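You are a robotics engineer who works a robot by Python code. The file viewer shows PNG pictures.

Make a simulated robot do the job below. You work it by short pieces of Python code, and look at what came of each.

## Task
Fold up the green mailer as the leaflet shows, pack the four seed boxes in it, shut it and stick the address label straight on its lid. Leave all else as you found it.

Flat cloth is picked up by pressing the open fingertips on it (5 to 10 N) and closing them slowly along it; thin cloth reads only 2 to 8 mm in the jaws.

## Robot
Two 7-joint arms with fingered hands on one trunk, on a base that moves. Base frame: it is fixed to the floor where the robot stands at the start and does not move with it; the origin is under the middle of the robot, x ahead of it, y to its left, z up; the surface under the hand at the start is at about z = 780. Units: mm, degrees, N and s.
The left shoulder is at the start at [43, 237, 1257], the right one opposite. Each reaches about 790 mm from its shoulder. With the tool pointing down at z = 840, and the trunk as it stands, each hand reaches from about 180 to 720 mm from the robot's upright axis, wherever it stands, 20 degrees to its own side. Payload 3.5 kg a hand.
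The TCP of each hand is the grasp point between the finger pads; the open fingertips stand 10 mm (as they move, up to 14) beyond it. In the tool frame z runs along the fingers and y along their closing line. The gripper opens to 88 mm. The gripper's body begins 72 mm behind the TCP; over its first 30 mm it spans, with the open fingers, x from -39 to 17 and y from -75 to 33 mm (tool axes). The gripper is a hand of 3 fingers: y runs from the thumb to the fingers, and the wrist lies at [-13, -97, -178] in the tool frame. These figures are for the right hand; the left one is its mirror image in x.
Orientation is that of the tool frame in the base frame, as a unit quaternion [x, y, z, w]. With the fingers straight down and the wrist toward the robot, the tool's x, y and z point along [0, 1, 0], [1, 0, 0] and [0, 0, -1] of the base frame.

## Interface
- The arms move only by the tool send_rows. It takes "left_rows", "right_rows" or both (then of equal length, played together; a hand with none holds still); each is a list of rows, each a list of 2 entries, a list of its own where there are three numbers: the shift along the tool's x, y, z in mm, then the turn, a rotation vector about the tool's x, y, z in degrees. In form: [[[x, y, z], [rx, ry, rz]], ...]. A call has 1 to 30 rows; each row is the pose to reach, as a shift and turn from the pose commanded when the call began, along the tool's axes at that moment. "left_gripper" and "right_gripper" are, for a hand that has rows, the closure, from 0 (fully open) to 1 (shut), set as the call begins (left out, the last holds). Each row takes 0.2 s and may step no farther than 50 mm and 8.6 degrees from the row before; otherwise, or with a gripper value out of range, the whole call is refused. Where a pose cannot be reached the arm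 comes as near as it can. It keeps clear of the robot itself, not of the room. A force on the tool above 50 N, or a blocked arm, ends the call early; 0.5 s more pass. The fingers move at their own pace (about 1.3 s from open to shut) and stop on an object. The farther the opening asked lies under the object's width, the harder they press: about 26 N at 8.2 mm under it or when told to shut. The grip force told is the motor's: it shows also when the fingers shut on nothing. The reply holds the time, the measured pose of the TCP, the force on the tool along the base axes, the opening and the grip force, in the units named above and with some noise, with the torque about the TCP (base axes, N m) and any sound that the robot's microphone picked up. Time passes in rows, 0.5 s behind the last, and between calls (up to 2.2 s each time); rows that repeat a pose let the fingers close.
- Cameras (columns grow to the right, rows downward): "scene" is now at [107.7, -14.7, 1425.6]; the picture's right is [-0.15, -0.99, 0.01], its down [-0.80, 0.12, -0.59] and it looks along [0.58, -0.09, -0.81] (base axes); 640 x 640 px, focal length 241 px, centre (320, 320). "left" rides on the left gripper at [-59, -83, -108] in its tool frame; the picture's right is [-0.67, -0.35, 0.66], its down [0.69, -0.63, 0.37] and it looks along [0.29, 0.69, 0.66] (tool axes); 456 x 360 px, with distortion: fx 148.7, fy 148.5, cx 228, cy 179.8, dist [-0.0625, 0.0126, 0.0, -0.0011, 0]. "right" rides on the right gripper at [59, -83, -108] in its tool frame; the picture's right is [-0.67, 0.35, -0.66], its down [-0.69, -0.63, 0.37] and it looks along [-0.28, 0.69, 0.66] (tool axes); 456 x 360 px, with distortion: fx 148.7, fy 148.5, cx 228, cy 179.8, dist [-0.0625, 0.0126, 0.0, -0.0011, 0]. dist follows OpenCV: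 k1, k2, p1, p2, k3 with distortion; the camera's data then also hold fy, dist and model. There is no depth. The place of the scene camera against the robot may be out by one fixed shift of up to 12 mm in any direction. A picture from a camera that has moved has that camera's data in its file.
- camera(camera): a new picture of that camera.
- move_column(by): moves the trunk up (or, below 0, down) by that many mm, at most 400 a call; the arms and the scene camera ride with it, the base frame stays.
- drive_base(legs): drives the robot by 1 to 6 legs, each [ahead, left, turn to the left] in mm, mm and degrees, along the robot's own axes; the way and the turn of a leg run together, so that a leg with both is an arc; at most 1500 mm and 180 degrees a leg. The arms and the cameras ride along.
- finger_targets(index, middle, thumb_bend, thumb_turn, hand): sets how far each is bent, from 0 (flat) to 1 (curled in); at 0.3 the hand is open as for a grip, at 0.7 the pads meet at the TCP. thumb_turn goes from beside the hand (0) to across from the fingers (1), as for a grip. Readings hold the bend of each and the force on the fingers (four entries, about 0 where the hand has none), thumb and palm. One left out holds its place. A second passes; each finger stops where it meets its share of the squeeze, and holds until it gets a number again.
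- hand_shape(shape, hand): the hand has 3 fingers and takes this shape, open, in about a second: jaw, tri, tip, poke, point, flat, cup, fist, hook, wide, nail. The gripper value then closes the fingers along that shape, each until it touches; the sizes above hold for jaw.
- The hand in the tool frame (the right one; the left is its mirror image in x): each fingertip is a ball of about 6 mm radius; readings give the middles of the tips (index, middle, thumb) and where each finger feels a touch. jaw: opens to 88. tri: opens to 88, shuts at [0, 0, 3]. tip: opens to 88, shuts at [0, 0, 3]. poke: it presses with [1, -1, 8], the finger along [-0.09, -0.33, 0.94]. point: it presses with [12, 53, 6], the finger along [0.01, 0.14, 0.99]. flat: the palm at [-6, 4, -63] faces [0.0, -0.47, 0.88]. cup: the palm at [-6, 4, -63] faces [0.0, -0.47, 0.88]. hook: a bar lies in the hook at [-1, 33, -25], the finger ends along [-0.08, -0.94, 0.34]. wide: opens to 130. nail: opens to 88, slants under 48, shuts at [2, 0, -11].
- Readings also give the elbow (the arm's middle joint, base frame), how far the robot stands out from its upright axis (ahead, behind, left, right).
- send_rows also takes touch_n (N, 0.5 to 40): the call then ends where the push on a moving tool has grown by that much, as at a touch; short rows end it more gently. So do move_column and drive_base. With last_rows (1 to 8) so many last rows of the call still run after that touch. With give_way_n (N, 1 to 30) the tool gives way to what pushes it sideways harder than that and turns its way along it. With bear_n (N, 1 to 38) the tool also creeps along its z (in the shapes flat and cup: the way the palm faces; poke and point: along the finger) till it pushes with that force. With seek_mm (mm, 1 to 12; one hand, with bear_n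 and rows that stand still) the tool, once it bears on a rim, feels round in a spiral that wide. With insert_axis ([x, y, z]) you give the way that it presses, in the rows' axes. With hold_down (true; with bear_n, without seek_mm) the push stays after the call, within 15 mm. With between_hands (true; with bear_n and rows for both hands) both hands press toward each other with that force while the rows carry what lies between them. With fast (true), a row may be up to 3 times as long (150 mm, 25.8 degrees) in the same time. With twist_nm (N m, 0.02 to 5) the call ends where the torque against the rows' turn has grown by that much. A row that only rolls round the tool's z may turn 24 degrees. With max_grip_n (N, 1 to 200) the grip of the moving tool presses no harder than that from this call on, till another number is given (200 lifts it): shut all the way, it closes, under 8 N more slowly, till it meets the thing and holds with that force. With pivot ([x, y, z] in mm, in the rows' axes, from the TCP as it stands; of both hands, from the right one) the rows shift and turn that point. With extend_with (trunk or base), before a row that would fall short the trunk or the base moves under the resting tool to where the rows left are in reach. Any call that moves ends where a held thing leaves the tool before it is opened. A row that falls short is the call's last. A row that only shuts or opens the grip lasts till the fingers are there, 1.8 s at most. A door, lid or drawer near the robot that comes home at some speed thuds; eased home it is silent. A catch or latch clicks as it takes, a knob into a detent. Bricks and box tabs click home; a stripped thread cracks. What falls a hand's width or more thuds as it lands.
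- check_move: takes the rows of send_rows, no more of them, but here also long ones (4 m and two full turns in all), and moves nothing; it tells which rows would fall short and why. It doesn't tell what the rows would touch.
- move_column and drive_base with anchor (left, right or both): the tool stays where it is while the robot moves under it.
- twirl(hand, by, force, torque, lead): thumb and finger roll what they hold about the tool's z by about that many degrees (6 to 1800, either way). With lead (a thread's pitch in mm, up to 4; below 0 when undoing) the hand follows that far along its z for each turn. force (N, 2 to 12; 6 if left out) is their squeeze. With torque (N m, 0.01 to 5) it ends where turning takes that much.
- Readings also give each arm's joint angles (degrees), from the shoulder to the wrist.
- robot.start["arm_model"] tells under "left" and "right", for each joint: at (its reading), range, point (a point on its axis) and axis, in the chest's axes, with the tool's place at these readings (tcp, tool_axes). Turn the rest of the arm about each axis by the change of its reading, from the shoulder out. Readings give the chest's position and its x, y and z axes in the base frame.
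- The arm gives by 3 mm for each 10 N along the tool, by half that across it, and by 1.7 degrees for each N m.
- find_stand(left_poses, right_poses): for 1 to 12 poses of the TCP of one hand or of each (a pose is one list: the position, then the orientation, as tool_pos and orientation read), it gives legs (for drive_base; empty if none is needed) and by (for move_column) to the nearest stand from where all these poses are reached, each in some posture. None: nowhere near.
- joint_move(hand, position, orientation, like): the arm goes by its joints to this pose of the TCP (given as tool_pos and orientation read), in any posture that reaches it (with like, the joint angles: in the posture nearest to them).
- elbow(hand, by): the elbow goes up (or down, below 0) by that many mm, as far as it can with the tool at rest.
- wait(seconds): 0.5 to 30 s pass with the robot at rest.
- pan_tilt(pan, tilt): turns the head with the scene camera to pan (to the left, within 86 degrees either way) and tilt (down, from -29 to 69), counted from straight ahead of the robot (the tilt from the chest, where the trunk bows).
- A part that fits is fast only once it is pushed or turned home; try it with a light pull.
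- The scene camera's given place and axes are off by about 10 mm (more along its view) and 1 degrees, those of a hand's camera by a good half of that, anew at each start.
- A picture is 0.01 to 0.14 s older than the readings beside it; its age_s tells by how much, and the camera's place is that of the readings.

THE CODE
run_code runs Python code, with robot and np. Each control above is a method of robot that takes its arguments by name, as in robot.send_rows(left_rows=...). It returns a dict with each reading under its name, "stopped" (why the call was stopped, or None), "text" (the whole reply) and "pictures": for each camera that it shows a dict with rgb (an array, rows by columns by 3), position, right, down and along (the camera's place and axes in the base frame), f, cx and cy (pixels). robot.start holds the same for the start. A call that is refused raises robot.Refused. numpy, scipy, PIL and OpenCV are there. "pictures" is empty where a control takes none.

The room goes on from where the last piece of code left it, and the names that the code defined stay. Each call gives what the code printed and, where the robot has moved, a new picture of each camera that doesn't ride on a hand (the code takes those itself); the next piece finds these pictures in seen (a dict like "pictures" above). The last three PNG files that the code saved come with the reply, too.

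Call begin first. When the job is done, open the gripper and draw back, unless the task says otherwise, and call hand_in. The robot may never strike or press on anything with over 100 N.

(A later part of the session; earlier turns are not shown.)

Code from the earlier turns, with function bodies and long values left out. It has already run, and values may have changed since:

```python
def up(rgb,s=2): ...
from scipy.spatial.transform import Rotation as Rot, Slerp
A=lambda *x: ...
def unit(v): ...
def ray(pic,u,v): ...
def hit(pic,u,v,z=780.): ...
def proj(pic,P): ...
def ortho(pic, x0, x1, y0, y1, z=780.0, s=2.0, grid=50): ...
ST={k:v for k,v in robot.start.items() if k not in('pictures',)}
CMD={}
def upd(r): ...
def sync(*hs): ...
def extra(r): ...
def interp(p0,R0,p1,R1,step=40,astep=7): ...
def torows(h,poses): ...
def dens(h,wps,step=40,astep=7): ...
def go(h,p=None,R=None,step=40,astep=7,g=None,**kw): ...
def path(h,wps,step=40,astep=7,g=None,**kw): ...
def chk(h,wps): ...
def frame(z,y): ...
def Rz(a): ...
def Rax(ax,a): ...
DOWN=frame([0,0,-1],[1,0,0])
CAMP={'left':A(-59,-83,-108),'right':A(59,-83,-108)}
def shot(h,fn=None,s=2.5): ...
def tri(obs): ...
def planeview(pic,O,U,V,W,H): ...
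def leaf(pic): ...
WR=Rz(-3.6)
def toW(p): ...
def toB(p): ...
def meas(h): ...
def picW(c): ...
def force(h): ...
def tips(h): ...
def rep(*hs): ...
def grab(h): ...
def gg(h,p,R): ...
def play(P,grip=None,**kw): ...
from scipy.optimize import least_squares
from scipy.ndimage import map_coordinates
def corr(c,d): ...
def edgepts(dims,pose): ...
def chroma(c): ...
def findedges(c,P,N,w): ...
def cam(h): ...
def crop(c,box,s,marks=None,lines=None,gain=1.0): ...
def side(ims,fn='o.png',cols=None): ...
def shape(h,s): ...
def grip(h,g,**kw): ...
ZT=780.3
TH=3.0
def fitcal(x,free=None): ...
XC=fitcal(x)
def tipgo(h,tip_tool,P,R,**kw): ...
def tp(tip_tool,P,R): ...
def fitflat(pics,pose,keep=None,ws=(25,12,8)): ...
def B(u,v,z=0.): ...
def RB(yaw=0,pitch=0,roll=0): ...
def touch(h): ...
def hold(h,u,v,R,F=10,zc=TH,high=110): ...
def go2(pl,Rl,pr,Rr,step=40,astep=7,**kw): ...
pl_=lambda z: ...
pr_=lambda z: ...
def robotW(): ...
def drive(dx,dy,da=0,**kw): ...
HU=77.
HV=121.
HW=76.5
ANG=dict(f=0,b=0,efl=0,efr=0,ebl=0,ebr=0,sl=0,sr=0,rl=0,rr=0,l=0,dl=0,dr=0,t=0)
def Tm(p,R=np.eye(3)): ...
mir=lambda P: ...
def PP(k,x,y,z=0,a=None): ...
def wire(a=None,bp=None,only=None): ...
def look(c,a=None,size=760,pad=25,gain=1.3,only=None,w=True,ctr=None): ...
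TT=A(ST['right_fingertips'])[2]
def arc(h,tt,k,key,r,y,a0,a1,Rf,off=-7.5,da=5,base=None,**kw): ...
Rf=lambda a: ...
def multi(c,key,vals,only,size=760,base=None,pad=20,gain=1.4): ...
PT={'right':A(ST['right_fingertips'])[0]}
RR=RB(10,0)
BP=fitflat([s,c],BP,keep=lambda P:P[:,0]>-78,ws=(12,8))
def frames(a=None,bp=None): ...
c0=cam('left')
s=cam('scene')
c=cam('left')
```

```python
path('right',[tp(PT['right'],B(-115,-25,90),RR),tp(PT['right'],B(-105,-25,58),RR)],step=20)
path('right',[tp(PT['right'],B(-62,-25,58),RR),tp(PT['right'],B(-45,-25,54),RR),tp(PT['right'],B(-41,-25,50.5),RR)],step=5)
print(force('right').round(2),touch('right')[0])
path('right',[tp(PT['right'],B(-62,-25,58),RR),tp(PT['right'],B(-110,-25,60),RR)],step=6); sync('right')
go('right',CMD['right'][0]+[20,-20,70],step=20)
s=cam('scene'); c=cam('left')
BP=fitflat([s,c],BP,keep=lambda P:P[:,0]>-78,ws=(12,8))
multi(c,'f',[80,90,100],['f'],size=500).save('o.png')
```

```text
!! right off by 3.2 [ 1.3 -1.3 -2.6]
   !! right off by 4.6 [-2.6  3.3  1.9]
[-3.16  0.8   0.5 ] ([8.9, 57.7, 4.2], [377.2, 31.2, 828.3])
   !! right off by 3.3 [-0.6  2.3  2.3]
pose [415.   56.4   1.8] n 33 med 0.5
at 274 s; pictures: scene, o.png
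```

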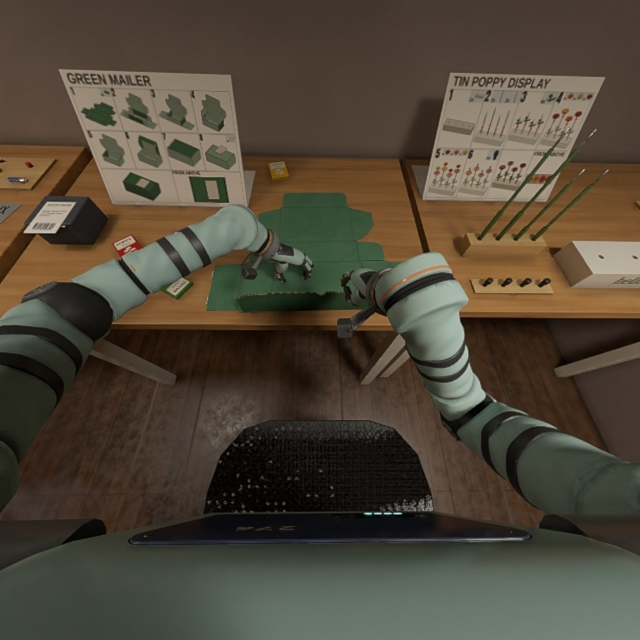

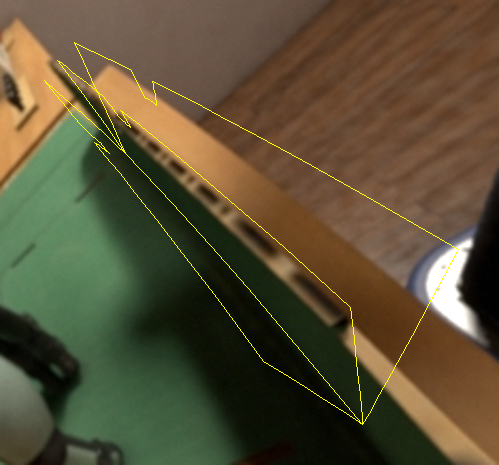

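```python
ANG['f']=92
sync()
go('left',CMD['left'][0]+[0,0,130],step=25); sync()
go('right',[380,-200,960],RB(15,0))
FL={'right':A([[9.9,80.6,-20.5],[-9.3,89.4,-16.3]]),'left':A([[-9.9,80.6,-20.5],[9.3,89.4,-16.3]])}
E_=unit([0,.88,.47]); N_=unit([0,-.47,.88])
def flatR(e,n):
    e=unit(e); n=A(n); n=unit(n-e*(n@e))
    return np.stack([np.cross(e,n),e,n],1)@np.stack([np.cross(E_,N_),E_,N_],1).T
def poseB(p,R): return toB(p).tolist()+Rot.from_matrix(WR@R).as_quat().tolist()
def backpose(a,bp,r=100,v=-92,inc=None,lag=0,off=-8):
    F=frames({'b':a},bp)['b']; P=(F@A(r,v,off,1))[:3]
    F2=frames({'b':a+lag},bp)['b']; N=F2[:3,2]; X=F2[:3,1]
    i=np.radians(inc if inc is not None else 15+25*np.clip(a/130,0,1))
    R=flatR(np.cos(i)*X+np.sin(i)*N,-np.sin(i)*X+np.cos(i)*N)
    return tp(FL['right'][1],P,R)
bp2=A(378,135,-90)
RP=[backpose(a,bp2) for a in(-10,30,60,90,135)]
Rh=flatR([np.cos(np.radians(33)),0,-np.sin(np.radians(33))],[0,0,-1])
LP=[tp(FL['left'].mean(0),[345,135+35,789],Rh)]
for p,R in RP: print(p.round(),(p+R@A(-13,-97,-178)).round(),(p+R@CAMP['right']).round())
r=robot.find_stand(right_poses=[poseB(*q) for q in RP],left_poses=[poseB(*q) for q in LP]); print(r['text'])
print(robotW())
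```

```text
!! left off by 9.4 [ 0.1  0.  -9.4]
   !! right off by 3.3 [-1.4 -2.4 -1.7]
[203. -55. 792.] [ 68. -15. 645.] [ 96. -97. 698.]
[199. -27. 855.] [ 80. -98. 706.] [ 102. -125.  801.]
[197.  13. 883.] [  95. -133.  784.] [ 110. -107.  881.]
[196.  60. 893.] [ 112. -125.  880.] [119. -53. 951.]
[195. 128. 868.] [137. -19. 996.] [135.  83. 996.]
legs: [[-75.0, 0.0, 0.0]]
by: -100.0
(array([-110.4,   56.4]), 0.2)
at 279 s; pictures: scene
```

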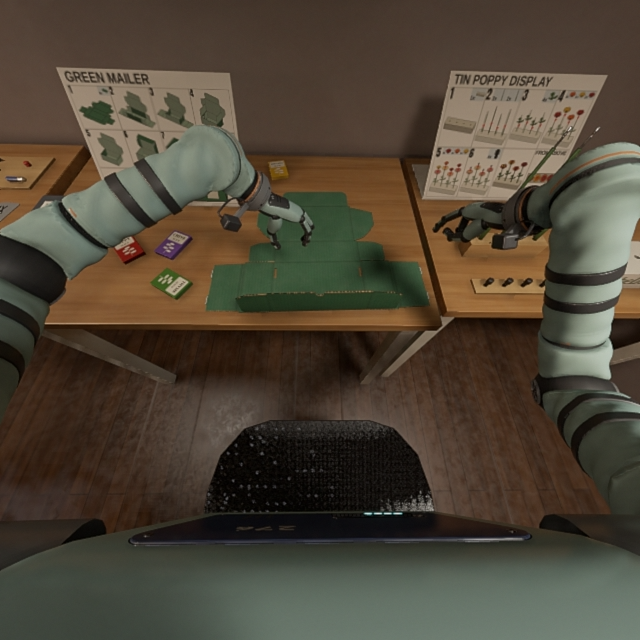

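```python
drive(-120,0)
grip('left',0.45)
s=cam('scene'); BP=fitflat([s],BP,keep=lambda P:P[:,0]>-78,ws=(12,8))
def wallgrip(v,z=56): return PP('f',z-TH,-v,-1.5)
Rg=RB(0)
path('left',[(wallgrip(38)+[0,0,70],Rg)])
go('left',wallgrip(38),Rg,step=8,touch_n=3)
play({'left':[CMD['left']]*4},grip={'left':1.0},max_grip_n=16)
rep('left'); print(touch('left'))
c=cam('left'); s=cam('scene')
side([look(c,only=['f','efl','efr','base']),look(s)])
```

```text
robot (array([-229.2,   60.1]), 0.3)
pose [415.8  56.6   1.7] n 47 med 0.66
t=290.8 stopped=None
 left p=[336.3  92.3 835.8] z=[-0. -0. -1.] y=[ 1.    0.03 -0.  ] F=[-0.1  0.2 -0.1] gap=0.0 grip=16.2 ff=[7.3, 8.0, 0.0, 0.0, 15.2, 0.0] J=[70, 31, -67, 90, 60, -92, 104]
    tips=[[339.6, 89.2, 833.5], [339.8, 103.9, 832.4], [329.8, 91.9, 833.2]]
[([-2.8, 0.2, 2.9], [336.5, 89.5, 832.9]), ([12.3, 0.2, 4.2], [336.1, 104.6, 831.5]), ([0.6, -2.6, 1.6], [333.7, 92.8, 834.2])]
at 291 s; pictures: scene, o.png
```

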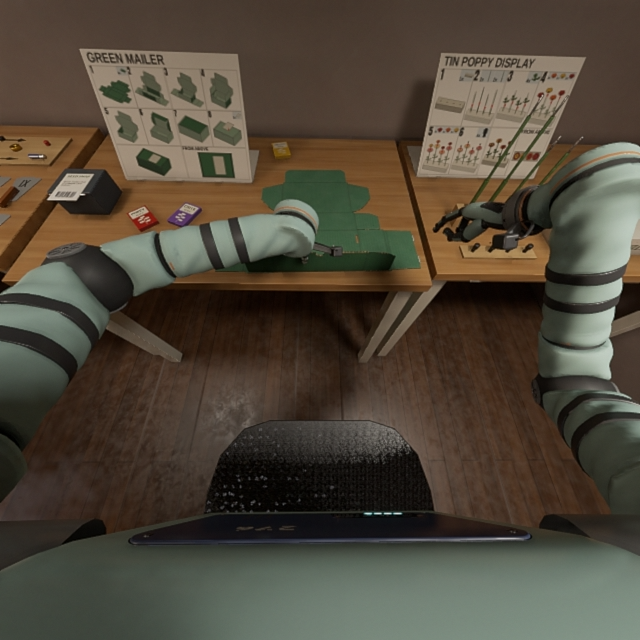

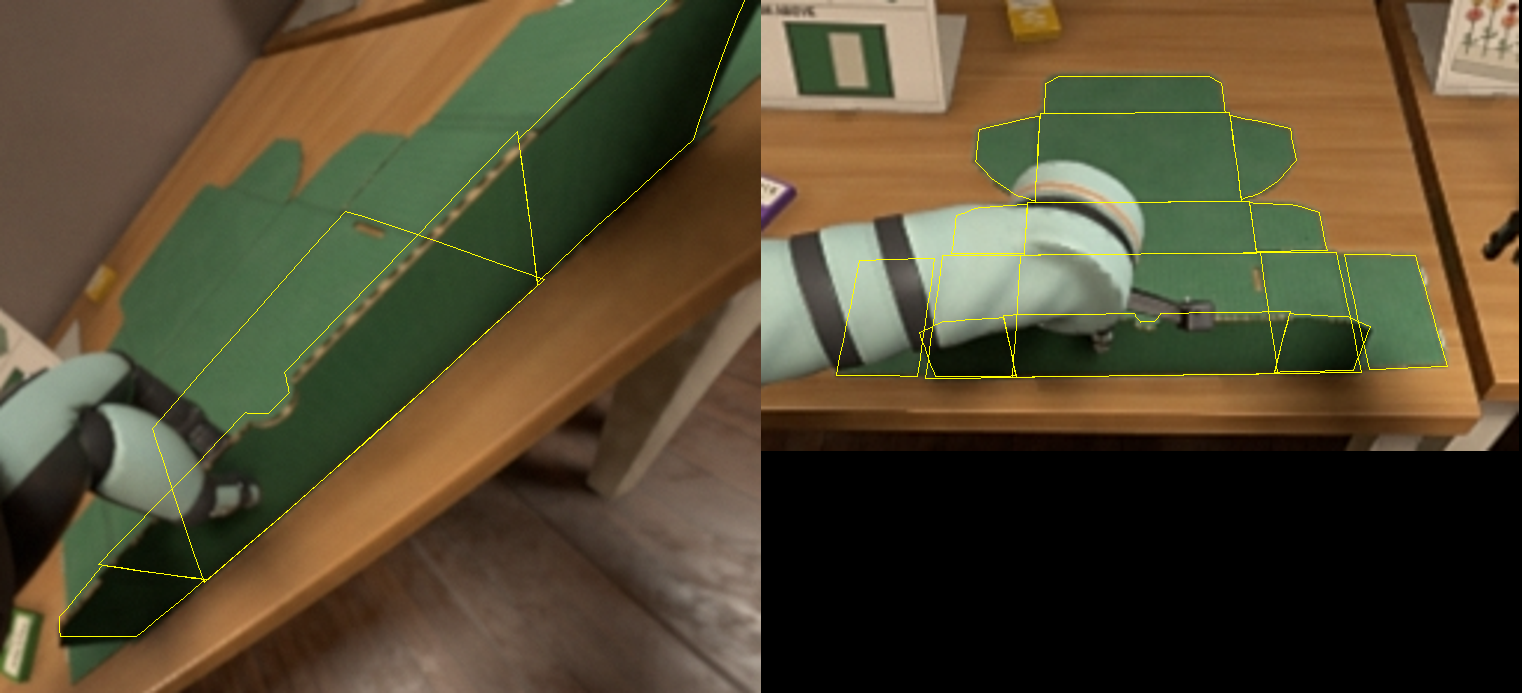

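```python
def carry(h,bps,step=8,astep=3,**kw):
    global BP
    p0,R0=CMD[h]; b0=BP.copy(); W=[]
    for b in bps:
        D=Rz(b[2]-b0[2]); W.append((D@(p0-[b0[0],b0[1],0])+[b[0],b[1],0],D@R0))
    r=path(h,W,step=step,astep=astep,**kw); BP=A(bps[-1]); return r
b0=BP.copy()
def bt(t): return [b0[0]+(378-b0[0])*t,b0[1]+(135-b0[1])*t**1.5,b0[2]+(-90-b0[2])*t]
carry('left',[bt(t) for t in np.linspace(0,.5,16)[1:]],astep=3.2)
rep('left')
s=cam('scene'); print(BP); BP2=fitflat([s],BP,keep=lambda P:P[:,0]>-78,ws=(25,12,8))
look(s).save('o.png')
```

```text
t=294.3 stopped=None
 left p=[368.2 166.3 837.4] z=[-0.01 -0.01 -1.  ] y=[ 0.72 -0.7  -0.  ] F=[-0.7  0.8 -0.1] gap=0.0 grip=16.1 ff=[8.8, 5.0, 0.0, 0.0, 14.3, 0.0] J=[69, 46, -66, 81, 86, -52, 19]
    tips=[[369.7, 160.2, 834.9], [375.7, 172.0, 835.1], [362.9, 169.4, 836.0]]
[396.88643932  84.34217874 -44.16080067]
Traceback (most recent call last):
  File "code35", line 12, in <module>
    s=cam('scene'); print(BP); BP2=fitflat([s],BP,keep=lambda P:P[:,0]>-78,ws=(25,12,8))
                                   ~~~~~~~^^^^^^^^^^^^^^^^^^^^^^^^^^^^^^^^^^^^^^^^^^^^^^
  File "code20", line 18, in fitflat
    o=least_squares(res,pose,loss='soft_l1',f_scale=.8); pose=o.x
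  File "code20", line 17, in res
    P,N=edgepts(dims,q); return np.sum((H-P[I])*N[I],1)
                                          ~^^^
IndexError: arrays used as indices must be of integer (or boolean) type
at 294 s; pictures: scene
```

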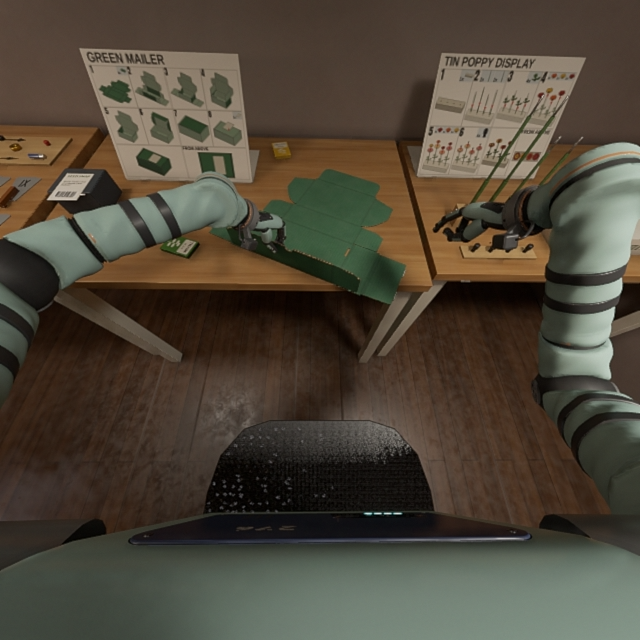

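```python
def fitmask(c,pose,keys,span=(25,25,25)):
    # coarse search: green inside the flat panels' rims, not green outside
    f=np.asarray(c['rgb'],float); g=((f[...,1]>1.15*f[...,0])&(f[...,1]>1.2*f[...,2])).astype(float); o=((f[...,0]>1.25*f[...,1])).astype(float)
    P0,N0=edgepts(XC[18:28],[0,0,0]); ok=keys(P0); P0=P0[ok]; N0=N0[ok]; best=(-1,None)
    for a in np.arange(-span[2],span[2]+.1,1.5):
        R=Rz(pose[2]+a); P=P0@R.T; N=N0@R.T
        for dx in np.arange(-span[0],span[0]+.1,5):
            for dy in np.arange(-span[1],span[1]+.1,5):
                Q=P+[pose[0]+dx,pose[1]+dy,ZT+2]
                a1=np.clip(proj(c,Q-8*N).astype(int),0,[f.shape[1]-1,f.shape[0]-1]); a2=np.clip(proj(c,Q+8*N).astype(int),0,[f.shape[1]-1,f.shape[0]-1])
                sc_=(g[a1[:,1],a1[:,0]]*o[a2[:,1],a2[:,0]]).sum()
                if sc_>best[0]: best=(sc_,A(pose)+[dx,dy,a])
    print('coarse',best); return best[1]
kp=lambda P:P[:,0]>-78
BP=fitmask(s,[410,110,-27],kp,(35,35,15)); BP=fitflat([s],BP,keep=kp,ws=(12,8))
side([ortho(s,100,900,-350,550,z=ZT+TH,s=.85),look(cam('left'),only=['f','efl','efr','base'],size=680)])
```

```text
coarse (np.float64(58.0), array([425. ,  95. , -25.5]))
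pose [421.7  97.2 -25.8] n 29 med 0.9
at 294 s; pictures: o.png
```

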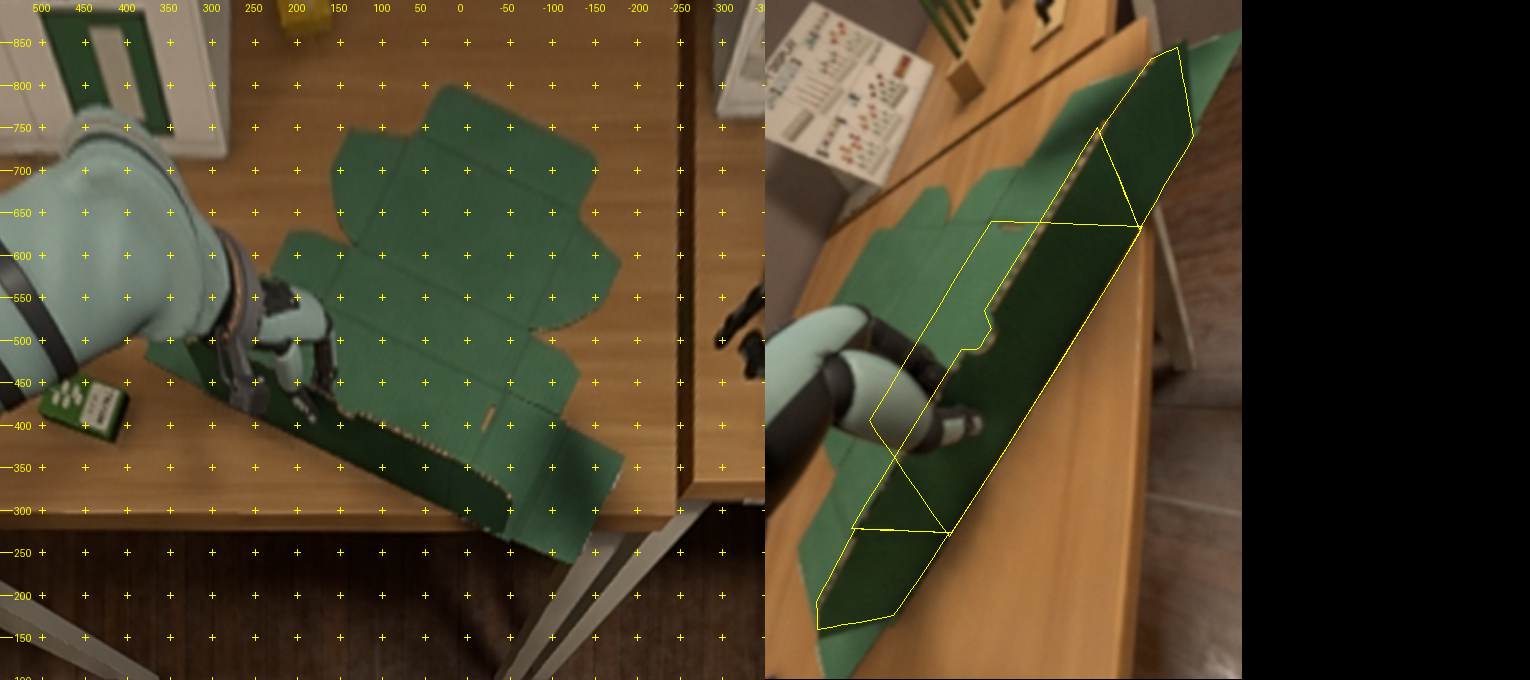

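```python
play({'left':[CMD['left']]*3},grip={'left':1.0},max_grip_n=200)
print(ST['left_grip_force'])
s=cam('scene'); BP=fitflat([s],BP,keep=kp,ws=(20,12,8))
b0=BP.copy(); b1=A(392,105,-60)
carry('left',[b0+(b1-b0)*t for t in np.linspace(0,1,15)[1:]],astep=2.6)
rep('left')
s=cam('scene'); BP=fitmask(s,BP+[0,0,4],kp,(25,25,12)); BP=fitflat([s],BP,keep=kp,ws=(12,8))
ortho(s,50,850,-350,550,z=ZT+TH,s=.85).save('o.png')
```

```text
26.1
pose [420.3  96.4 -27. ] n 30 med 0.85
t=298.2 stopped=None
 left p=[385.5 190.9 836. ] z=[-0.01 -0.   -1.  ] y=[ 0.23 -0.97  0.  ] F=[-0.3  0.5 -0.2] gap=0.0 grip=26.2 ff=[17.4, 10.6, 0.0, 0.1, 27.9, 0.0] J=[70, 37, -55, 55, 122, -74, -38]
    tips=[[381.1, 185.0, 832.5], [391.0, 190.8, 833.7], [380.8, 196.2, 834.2]]
coarse (np.float64(61.0), array([397., 110., -53.]))
pose [397.4 108.5 -53.6] n 23 med 0.94
at 298 s; pictures: scene, o.png
```

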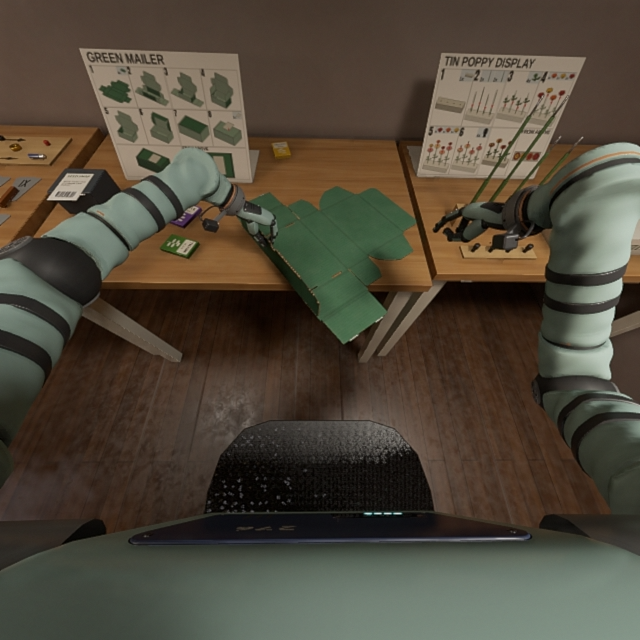

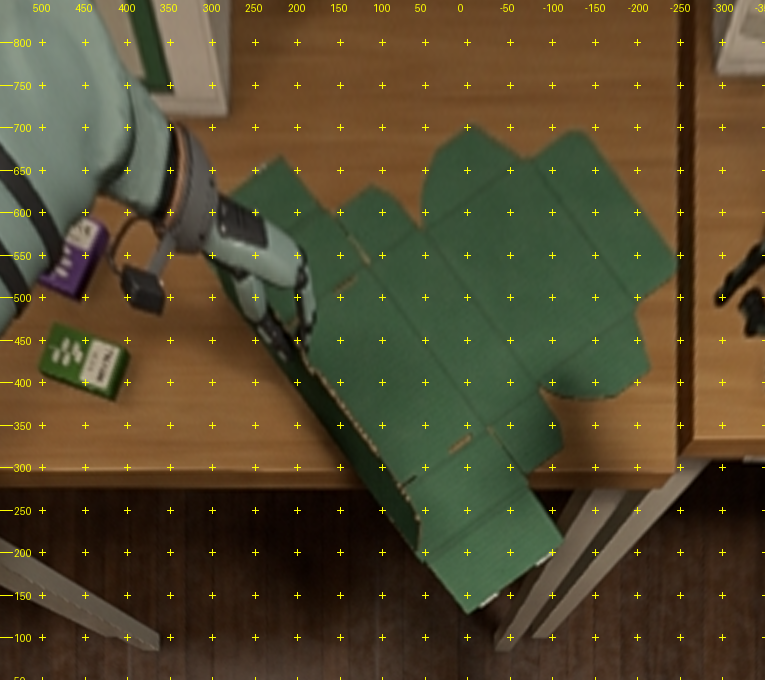

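```python
def regrip(h,v,yaw=0,N=200,z=56):
    global BP
    Rg=RB(yaw)
    path(h,[(wallgrip(v,z)+[0,0,50],Rg)],step=25)
    go(h,wallgrip(v,z),Rg,step=8,touch_n=3)
    play({h:[CMD[h]]*4},grip={h:1.0},max_grip_n=N)
def release(h,g=0.45,dz=50):
    play({h:[CMD[h]]*4},grip={h:g}); go(h,CMD[h][0]+[0,0,dz],step=15)
release('left')
s=cam('scene'); BP=fitflat([s],BP,keep=kp,ws=(15,8))
regrip('left',-38)
b0=BP.copy(); b1=A(368,128,-100)
carry('left',[b0+(b1-b0)*t for t in np.linspace(0,1,19)[1:]],astep=2.8)
rep('left')
s=cam('scene'); BP=fitmask(s,BP+[10,8,14],kp,(30,30,15)); BP=fitflat([s],BP,keep=kp,ws=(12,8))
ortho(s,50,850,-350,550,z=ZT+TH,s=.85).save('o.png')
```

```text
pose [398.9 108.8 -53.9] n 41 med 0.39
   !! left off by 3.3 [-2.9  1.1 -1.1]
t=312.0 stopped=None
 left p=[345.1 208.2 837.4] z=[-0.   -0.01 -1.  ] y=[-0.17 -0.99  0.01] F=[-0.1 -0.2  0.5] gap=0.0 grip=25.9 ff=[17.9, 6.6, 0.0, 0.0, 24.6, 0.1] J=[69, 40, -57, 57, 135, -89, -53]
    tips=[[339.5, 205.3, 832.9], [351.9, 205.0, 835.1], [344.6, 214.9, 835.7]]
coarse (np.float64(61.0), array([383. , 136. , -87.5]))
pose [384.2 134.9 -88.3] n 12 med 0.42
at 312 s; pictures: scene, o.png
```

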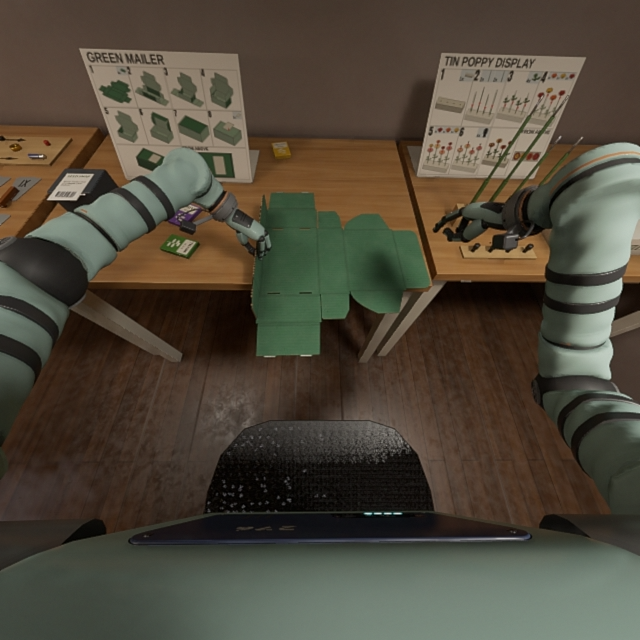

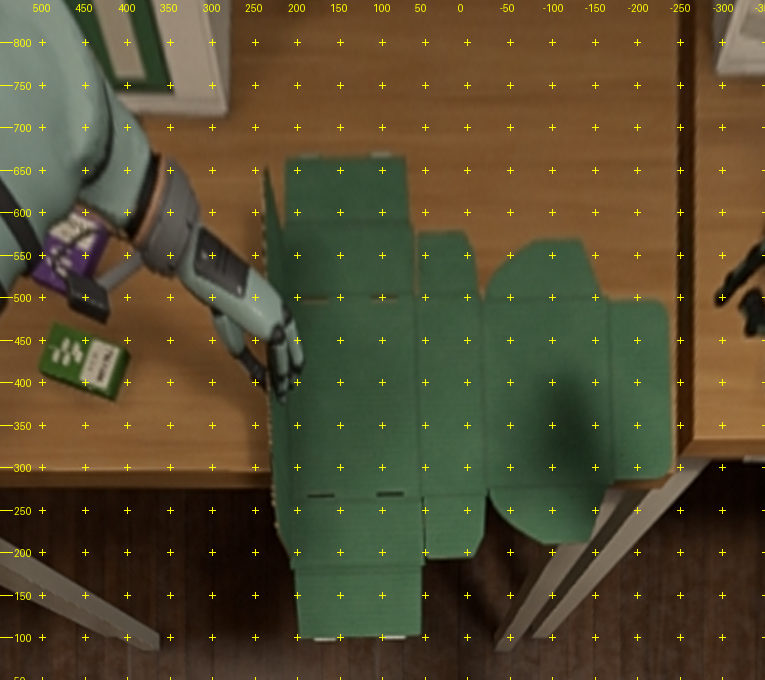

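```python
p,R=CMD['left']
go('left',p+[-12,0,0],Rz(-4)@R,step=3,astep=1.2)
release('left',dz=70)
s=cam('scene'); c=cam('left'); BP=fitflat([s,c],[372,135,-90],keep=kp,ws=(20,10,8))
go('left',[250,300,980],Rz(-30)@DOWN)
s=cam('scene'); BP=fitflat([s],BP,keep=kp,ws=(10,8))
ortho(s,150,600,-300,300,z=ZT,s=1.6,grid=25).save('o.png')
RP=[backpose(a,BP) for a in(-10,30,60,90,135)]
LP=[tp(FL['left'].mean(0),B(-35,-30,7),Rh)]
r=robot.find_stand(right_poses=[poseB(*q) for q in RP],left_poses=[poseB(*q) for q in LP]); print(r['text'])
```

```text
Traceback (most recent call last):
  File "code39", line 5, in <module>
    s=cam('scene'); c=cam('left'); BP=fitflat([s,c],[372,135,-90],keep=kp,ws=(20,10,8))
                                      ~~~~~~~^^^^^^^^^^^^^^^^^^^^^^^^^^^^^^^^^^^^^^^^^^
  File "code20", line 18, in fitflat
    o=least_squares(res,pose,loss='soft_l1',f_scale=.8); pose=o.x
  File "code20", line 17, in res
    P,N=edgepts(dims,q); return np.sum((H-P[I])*N[I],1)
                                          ~^^^
IndexError: arrays used as indices must be of integer (or boolean) type
at 317 s; pictures: scene
```

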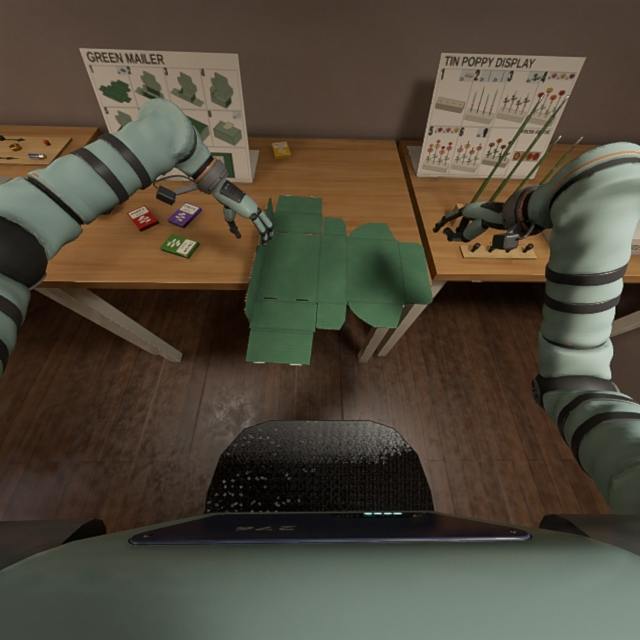

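```python
def findedges(c,P,N,w):
    f=np.asarray(c['rgb'],float); out=[]; ts=np.linspace(-w,w,61)
    for i,(p,n) in enumerate(zip(P,N)):
        Q=p+ts[:,None]*n; Q[:,2]=ZT+1.5
        uv=proj(c,Q)
        if uv.min()<3 or uv[:,0].max()>f.shape[1]-3 or uv[:,1].max()>f.shape[0]-3: continue
        col=np.stack([map_coordinates(f[...,k],[uv[:,1]-.5,uv[:,0]-.5],order=1) for k in range(3)],1)
        a=col[:6].mean(0); b=col[-6:].mean(0)
        if not(a[1]>1.15*a[0] and a[1]>1.2*a[2] and b[0]>1.25*b[1] and b[0]>35): continue
        sg=col[:,0]-col[:,1]; s_=(sg-(a[0]-a[1]))/((b[0]-b[1])-(a[0]-a[1])); j=np.where((s_[:-1]<.5)&(s_[1:]>=.5))[0]
        if len(j)!=1: continue
        j=j[0]; t=(.5-s_[j])/(s_[j+1]-s_[j]); out.append((i,uv[j]+t*(uv[j+1]-uv[j])))
    return out
go('left',[250,300,980],Rz(-30)@DOWN)
s=cam('scene'); BP=fitmask(s,[368,135,-95],kp,(20,20,9)); BP=fitflat([s],BP,keep=kp,ws=(12,8))
ortho(s,150,600,-300,300,z=ZT,s=1.6,grid=25).save('o.png')
RP=[backpose(a,BP) for a in(-10,30,60,90,135)]
LP=[tp(FL['left'].mean(0),B(-35,-30,7),Rh)]
r=robot.find_stand(right_poses=[poseB(*q) for q in RP],left_poses=[poseB(*q) for q in LP]); print(r['text'])
```

```text
coarse (np.float64(60.0), array([363. , 130. , -93.5]))
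pose [363.6 131.9 -93.4] n 52 med 0.4
legs: []
by: -100.0
at 320 s; pictures: scene, o.png
```

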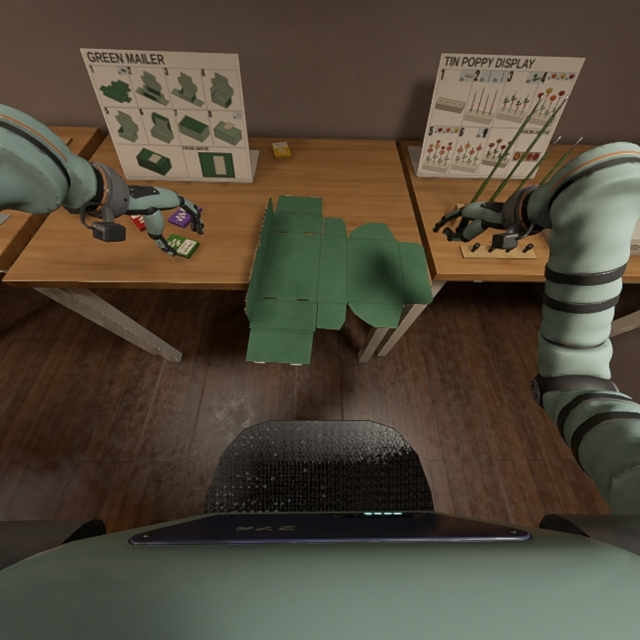

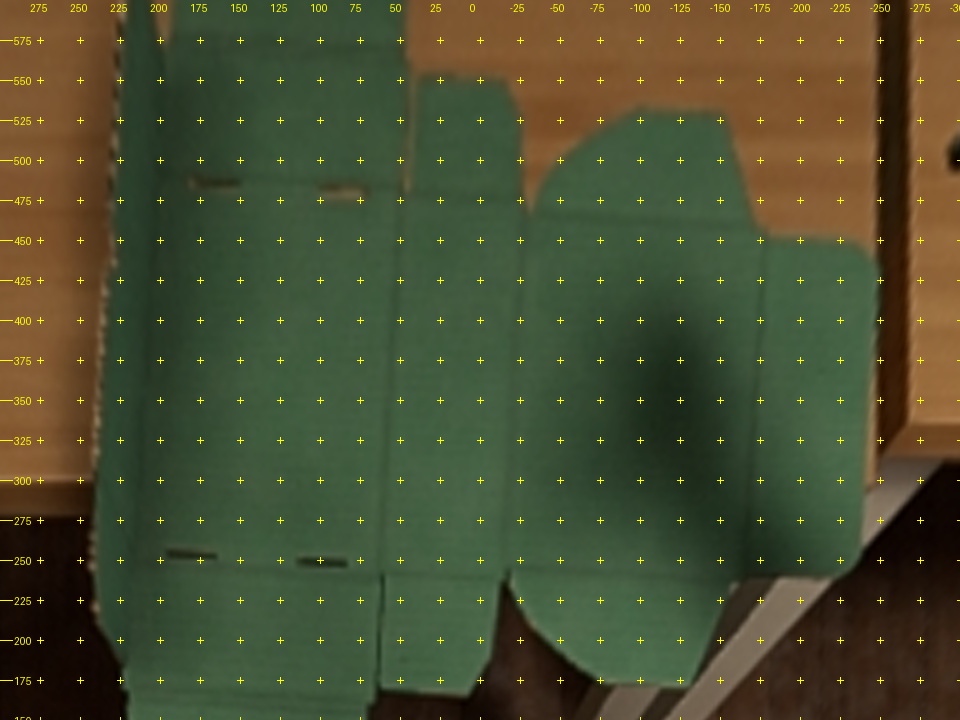

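```python
go2([240,330,1040],RB(93.4-20),[220,-200,1040],DOWN)
drive(-60,0)
r=upd(robot.move_column(by=-90)); extra(r); sync()
shape('left','flat'); shape('right','flat')
print(ST['trunk travel left (down, up)'],ST['stands out'],toW(ST['chest position']))
AM=robot.start['arm_model']
def FK(h,q,allp=False):
    m=AM[h]; Rr=np.eye(3); t=np.zeros(3); pts=[]
    for i in range(7):
        pts.append(Rr@A(m['point'][i])+t)
        Ri=Rax(m['axis'][i],q[i]-m['at'][i]); pi=A(m['point'][i])
        t=Rr@(pi-Ri@pi)+t; Rr=Rr@Ri
    C=WR.T@A(ST['chest axes']).T; c=toW(ST['chest position'])
    p=C@(Rr@A(m['tcp'])+t)+c; R=C@Rr@A(m['tool_axes']).T
    return (p,R,np.array(pts)@C.T+c) if allp else (p,R)
def IK(h,p,R,q0,w=.02):
    rg=A(AM[h]['range']); q0=np.clip(A(q0),rg[:,0]+1e-3,rg[:,1]-1e-3)
    def res(q):
        pp,RR_=FK(h,q); return np.concatenate([pp-p,3*np.degrees(Rot.from_matrix(RR_.T@R).as_rotvec()),w*(q-q0)])
    o=least_squares(res,q0,bounds=(rg[:,0],rg[:,1])); return o.x,np.linalg.norm(o.fun[:6])
def sim(h,wps,q=None,every=3):
    q=A(ST[h+'_joint angles']) if q is None else A(q)
    ps=dens(h,wps,30,8)
    for i,(p,R) in enumerate(ps):
        q,e=IK(h,p,R,q)
        if i%every==0 or e>2 or i==len(ps)-1: print(i,p.round(),q.round().astype(int),round(e,1),'elbow',FK(h,q,True)[2][3].round())
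    return q
for h in('left','right'): print(FK(h,ST[h+'_joint angles'])[0].round(1),meas(h)[0].round(1),ST[h+'_fingertips'])
X_=A(1,0,0)
def fl(tip,e,n): return tp(FL['right'][1],tip,flatR(e,n))
WPR=[fl([200,-150,900],[1,0,-.1],[0,0,-1]),fl([170,-130,850],[1,.1,0],[0,1,0]),fl([140,-80,760],[1,.1,.27],[0,.3,1]),backpose(-10,BP,v=-215)]+[backpose(a,BP,v=-80) for a in(-10,30,60,90,135)]
chk('right',WPR)
sim('right',WPR,every=8)
```

```text
robot (array([-294.7,   57.6]), 0.1)
[-132.0, 323.0] [566.0, 254.0, 593.0, 582.0] [-232.54490864   57.11108004 1044.4       ]
[179.2 329.2 953.4] [180.5 328.4 949.8] [[-10.0, 78.8, -18.4], [8.7, 88.8, -15.9], [-35.3, 46.8, -40.6]]
[ 161.2 -200.1  952.6] [ 163.7 -199.4  949.7] [[8.6, 79.0, -18.0], [-9.2, 85.6, -12.4], [36.6, 46.9, -38.3]]
right hand would fall short: row 1, 2, 3, 4, 5, 6 (row 1: joint 4 at its end (1 is at the shoulder); short by 100.0 mm and 18.0 degrees; another posture of the arm reaches the last pose; with extend_with the robot looks for a place from which the rows are in reach)
right fingertips at the last pose, as now bent (base frame): [[283.0, -340.0, 873.0], [288.0, -348.0, 855.0], [256.0, -337.0, 912.0]]
0 [ 154. -188.  932.] [  47   68   -4  144  107 -131  109] 1.7 elbow [ -36. -435.  957.]
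1 [ 146. -176.  911.] [  44   49   -1  144  114 -157  117] 19.9 elbow [ -19. -380.  877.]
2 [ 139. -164.  891.] [  42   39   -1  144  109 -164  116] 36.7 elbow [ -23. -343.  836.]
3 [ 131. -152.  871.] [  37   25   -2  144   92 -164  103] 51.2 elbow [ -41. -287.  790.]
4 [ 124. -141.  851.] [  25  -23   -2  144    8 -118   24] 60.8 elbow [-138.  -54.  765.]
5 [ 121. -136.  852.] [  27   21    0  144   65 -128   73] 64.6 elbow [ -99. -275.  761.]
6 [ 119. -131.  852.] [ 16  44   0 144  62 -88  72] 63.1 elbow [-150. -386.  814.]
7 [ 116. -126.  853.] [  8  50   0 144  56 -67  71] 59.2 elbow [-185. -413.  839.]
8 [ 114. -121.  854.] [  2  51   0 144  52 -55  72] 54.2 elbow [-210. -416.  843.]
9 [ 111. -116.  854.] [ -2  48   0 144  50 -47  71] 48.5 elbow [-232. -406.  835.]
10 [ 109. -111.  855.] [ -5  43   0 144  50 -42  69] 42.4 elbow [-252. -390.  822.]
11 [ 106. -106.  856.] [ -7  38   0 144  52 -39  66] 35.9 elbow [-270. -368.  809.]
12 [ 104. -101.  856.] [ -9  32   0 144  55 -37  63] 29.1 elbow [-288. -343.  795.]
13 [101. -96. 857.] [-11  26   0 144  60 -37  59] 22.0 elbow [-304. -313.  784.]
14 [ 99. -91. 858.] [-13  19   0 144  65 -38  55] 14.8 elbow [-318. -281.  776.]
15 [ 96. -86. 859.] [-15  12   0 144  70 -39  51] 7.3 elbow [-330. -246.  772.]
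16 [ 94. -81. 859.] [-17  10  -2 144  72 -36  51] 0.0 elbow [-341. -234.  774.]
24 [ 64. -81. 809.] [-20 -12  -2 109 158 -66  16] 0.0 elbow [-339. -115.  777.]
27 [ 56. -70. 795.] [-21 -23  -2 102 164 -76  28] 10.8 elbow [-329.  -62.  791.]
28 [ 55. -60. 794.] [-23 -23  -6 103 164 -72  28] 24.9 elbow [-337.  -60.  797.]
29 [ 55. -50. 793.] [-25 -23 -10 104 164 -68  28] 38.9 elbow [-345.  -57.  803.]
30 [ 54. -39. 792.] [-28 -23 -14 105 164 -64  29] 52.7 elbow [-353.  -54.  810.]
31 [ 81. -41. 792.] [-22 -23 -11 103 164 -62  28] 51.5 elbow [-332.  -58.  795.]
32 [108. -43. 792.] [-16 -23  -8 101 164 -60  28] 50.5 elbow [-308.  -61.  782.]
33 [135. -44. 792.] [ -9 -23  -5  98 164 -58  27] 49.6 elbow [-284.  -63.  772.]
34 [162. -46. 792.] [ -3 -23  -1  94 164 -57  27] 48.7 elbow [-258.  -65.  764.]
35 [189. -48. 792.] [  3 -23   3  90 164 -57  27] 47.7 elbow [-231.  -66.  758.]
36 [189. -43. 803.] [  5 -23   3  89 164 -59  22] 35.9 elbow [-225.  -66.  758.]
37 [189. -38. 813.] [  6 -23   3  89 164 -61  18] 23.4 elbow [-220.  -65.  757.]
38 [188. -34. 823.] [  7 -23   3  89 164 -62  13] 10.3 elbow [-216.  -65.  757.]
40 [188. -24. 844.] [  6 -21   2  94 156 -59   9] 0.0 elbow [-217.  -76.  753.]
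48 [189.  55. 890.] [ 17   8 -12 121  76 -44  59] 0.0 elbow [-155. -210.  735.]
55 [193. 135. 868.] [  50    9  -25  118   64 -107  105] 0.0 elbow [   6. -178.  798.]
at 326 s; pictures: scene
```

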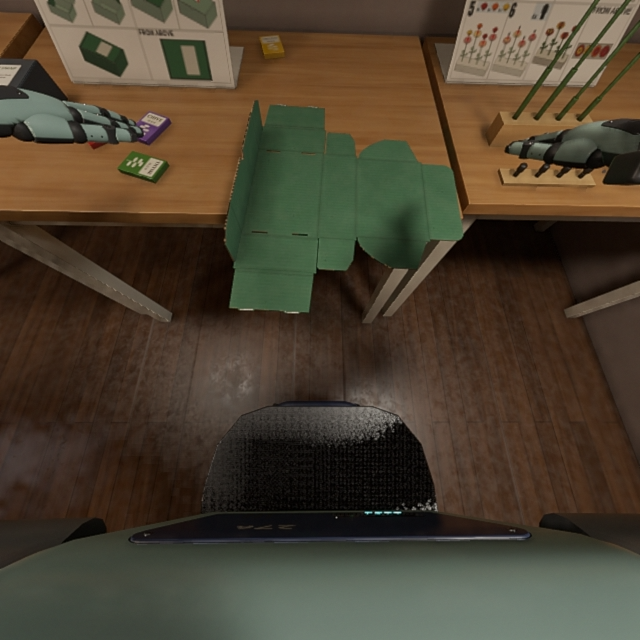

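```python
rng=np.random.default_rng(0)
def IKc(h,p,R,q0):
    # IK that leans toward the middle of the joint ranges
    rg=A(AM[h]['range']); q0=np.clip(A(q0),rg[:,0]+1e-3,rg[:,1]-1e-3)
    def res(q):
        pp,RR_=FK(h,q); m=np.minimum(q-rg[:,0],rg[:,1]-q)
        return np.concatenate([pp-p,3*np.degrees(Rot.from_matrix(RR_.T@R).as_rotvec()),.01*(q-q0),.03*np.maximum(0,30-m)])
    o=least_squares(res,q0,bounds=(rg[:,0],rg[:,1]),max_nfev=40); return o.x,np.linalg.norm(o.fun[:6])
def sols(h,p,R,n=14):
    rg=A(AM[h]['range']); out=[]
    for k in range(n):
        q0=rg[:,0]+(rg[:,1]-rg[:,0])*rng.random(7); q0[:4]=A(20,35,-20,95)+rng.normal(0,15,4)
        q,e=IKc(h,p,R,q0)
        if e<1 and not any(np.abs(q-o).max()<45 for o in out): out.append(q)
    return out
def follow(h,q,poses):
    rg=A(AM[h]['range']); Q=[]; em=0
    for p,R in poses:
        q,e=IKc(h,p,R,q); Q.append(q); em=max(em,e)
    Q=np.array(Q); return Q,em,np.minimum(Q-rg[:,0],rg[:,1]-Q).min(0)
poses=[backpose(-10,BP,v=-215),backpose(-10,BP,v=-150)]+[backpose(a,BP,v=-80) for a in range(-10,140,12)]
for d in([0,0,0],[60,0,0],[60,-70,0]):
    ps=[(p+d,R) for p,R in poses]
    for q in sols('right',*ps[2]):
        Q,em,mg=follow('right',q,ps)
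        print(d,'err',round(em,1),'margin',mg.round().astype(int),'\n   ',Q[0].round().astype(int),Q[2].round().astype(int),Q[8].round().astype(int),Q[-1].round().astype(int),'elb',FK('right',Q[2],True)[2][3].round())
print('left')
for d in([0,0,0],[60,0,0]):
    p,R=LP[0]
    for q in sols('left',p+d,R): print(d,q.round().astype(int),FK('left',q,True)[2][3].round())
print(ST['left_joint angles'])
```

```text
[0, 0, 0] err 0.0 margin [23 45  7 18 10 36 93] 
    [ 26  22 -77  93  21 128  67] [ 45  22 -77  78  41 127  79] [ 67  56 -93 116  76  73  46] [ 147   28 -140  119  154   33   41] elb [ -28. -239.  782.]
[0, 0, 0] err 0.0 margin [64 27 85 19  5 76 58] 
    [  -2    4  -43   92 -122  -88  -17] [  21    5  -38   77 -108  -86  -18] [  24   36  -37  114 -122  -19  -89] [  79   43  -62  120 -155   67  -87] elb [-146. -183.  735.]
[0, 0, 0] err 0.0 margin [ 65  28 101  19  99  75  52] 
    [ -1   5 -44  92   8  89 109] [ 21   6 -39  77  23  87 111] [ 21  32 -33 114  33  15  96] [ 66  34 -46 119  65 -82 120] elb [-143. -186.  735.]
[0, 0, 0] err 0.0 margin [ 30  45  16  18 111  23  25] 
    [  33   23  -85   93  -53 -141  -15] [  45   22  -77   78  -47 -128  -10] [  88   51 -118  115  -45  -98  -80] [ 140   36 -131  119    6  -30 -147] elb [ -26. -239.  783.]
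[60, 0, 0] err 0.0 margin [34 33 15 30 72 63 26] 
    [  18   14  -55   87  -92 -101  -24] [ 36  10 -47  66 -87 -95 -15] [ 51  49 -64 104 -86 -46 -91] [ 136   35 -132  106   -4  -18 -146] elb [ -67. -191.  757.]
[60, 0, 0] err 0.0 margin [76 29 93 31 96 75 59] 
    [ 10   6 -44  87  17  89 107] [ 32   6 -39  65  29  89 112] [ 33  34 -37 103  39  20  95] [ 76  38 -54 106  68 -66 113] elb [ -84. -177.  750.]
[60, -70, 0] err 0.0 margin [33 53  9 28 20 37 79] 
    [ 31  33 -74  95  31 127  77] [ 49  30 -76  74  52 123  93] [ 68  63 -91 105  68  70  68] [ 137   45 -138  112  144   18   41] elb [  -5. -273.  808.]
[60, -70, 0] err 0.0 margin [65 26 83 28 29 89 76] 
    [  -1    3  -26   93 -131  -75   -8] [  23    6  -22   73 -119  -75   -9] [  30   45  -34  104 -135  -27  -59] [  81   56  -64  112 -135   50  -96] elb [-127. -190.  738.]
[60, -70, 0] err 0.0 margin [36 46 13 28 81 56 26] 
    [  20   28  -59   94  -80 -108  -19] [  36   23  -53   73  -76 -100  -12] [ 57  62 -76 105 -83 -59 -76] [ 134   48 -134  112  -16  -16 -146] elb [ -62. -258.  769.]
[60, -70, 0] err 0.0 margin [ 36  53  13  28 102  24  27] 
    [  38   34  -83   95  -45 -140   -6] [  51   30  -79   74  -39 -125    0] [  89   59 -119  105  -54  -92  -65] [ 134   48 -134  112  -16  -16 -145] elb [   1. -273.  813.]
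[60, -70, 0] err 0.0 margin [69 32 67 28 97 83 46] 
    [  3  10 -33  93  16  81 120] [ 25   9 -27  73  24  78 125] [ 27  41 -29 104  19  24 118] [ 93  59 -80 113  67 -39 116] elb [-120. -203.  741.]
left
[0, 0, 0] [  42   -2   -6  112   41 -134   64] [-36. 256. 774.]
[0, 0, 0] [ 43   0  -8 112 123 135 147] [-33. 266. 774.]
[0, 0, 0] [ 105   55 -101  114 -148   74 -104] [  96.  429. 1088.]
[0, 0, 0] [  55   34  -35  113  164  123 -167] [ 32. 410. 852.]
[60, 0, 0] [ 51  -3   1  98 129 123 149] [ -1. 243. 799.]
[60, 0, 0] [ 112   50 -110   99 -135   60 -106] [ 107.  396. 1109.]
[60, 0, 0] [ 86  51 -74  99  75 -85  99] [  93.  432. 1006.]
[60, 0, 0] [  55   20  -21   98   57 -121   77] [ 33. 345. 828.]
[68.0, 103.7, -37.5, 131.6, 107.3, -69.4, 55.7]
at 326 s; pictures: none, as the robot has not moved
```

```python
ims=[]
for pan in(86,-86):
    upd(robot.pan_tilt(pan=pan,tilt=25)); ims.append(up(cam('scene')['rgb'],1))
upd(robot.pan_tilt(pan=0,tilt=40))
side(ims)
```

```text
at 333 s; pictures: scene, o.png
```

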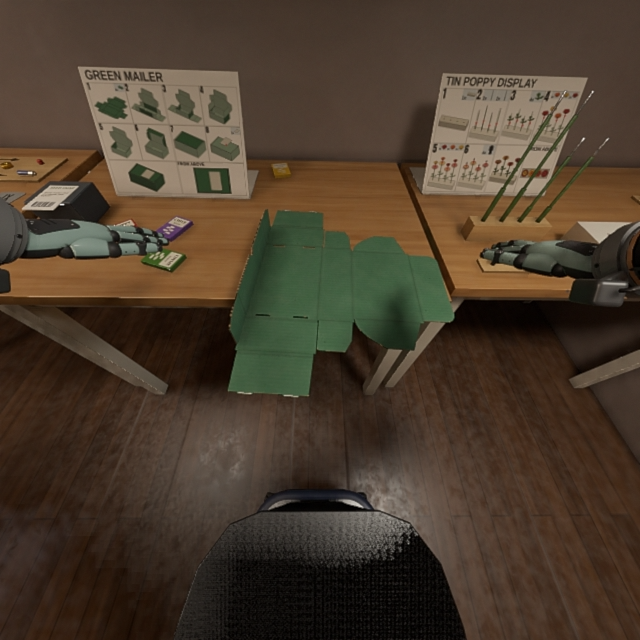

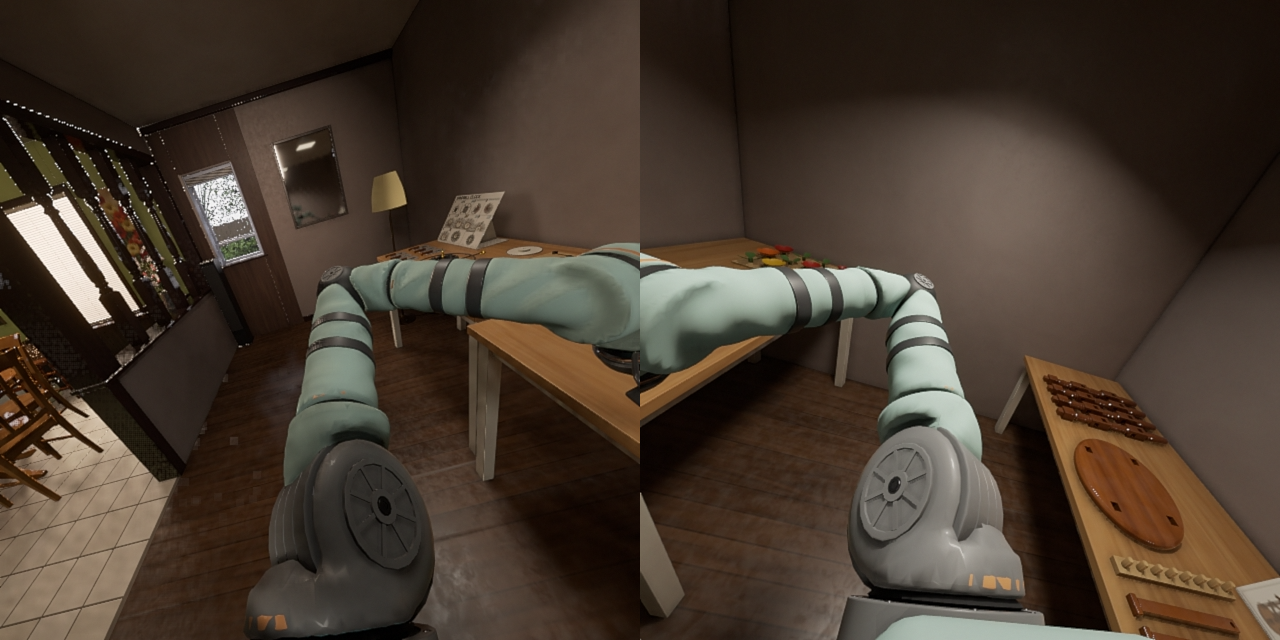

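```python
upd(robot.pan_tilt(pan=-86,tilt=25)); c=cam('scene')
print(hit(c,385,357,780).round(),hit(c,468,638,780).round(),hit(c,358,432,0).round(),hit(c,430,500,780).round())
upd(robot.pan_tilt(pan=-86,tilt=55)); c=cam('scene')
ortho(c,-1400,400,-1600,600,z=780,s=.4,grid=200).save('o.png')
upd(robot.pan_tilt(pan=0,tilt=40)); print(ST['stands out'],robotW())
```

```text
[-520. -958.  780.] [-494. -202.  780.] [ -717. -1266.     0.] [-507. -389.  780.]
[566.0, 254.0, 593.0, 582.0] (array([-294.4,   57.6]), 0.1)
at 339 s; pictures: scene, o.png
```

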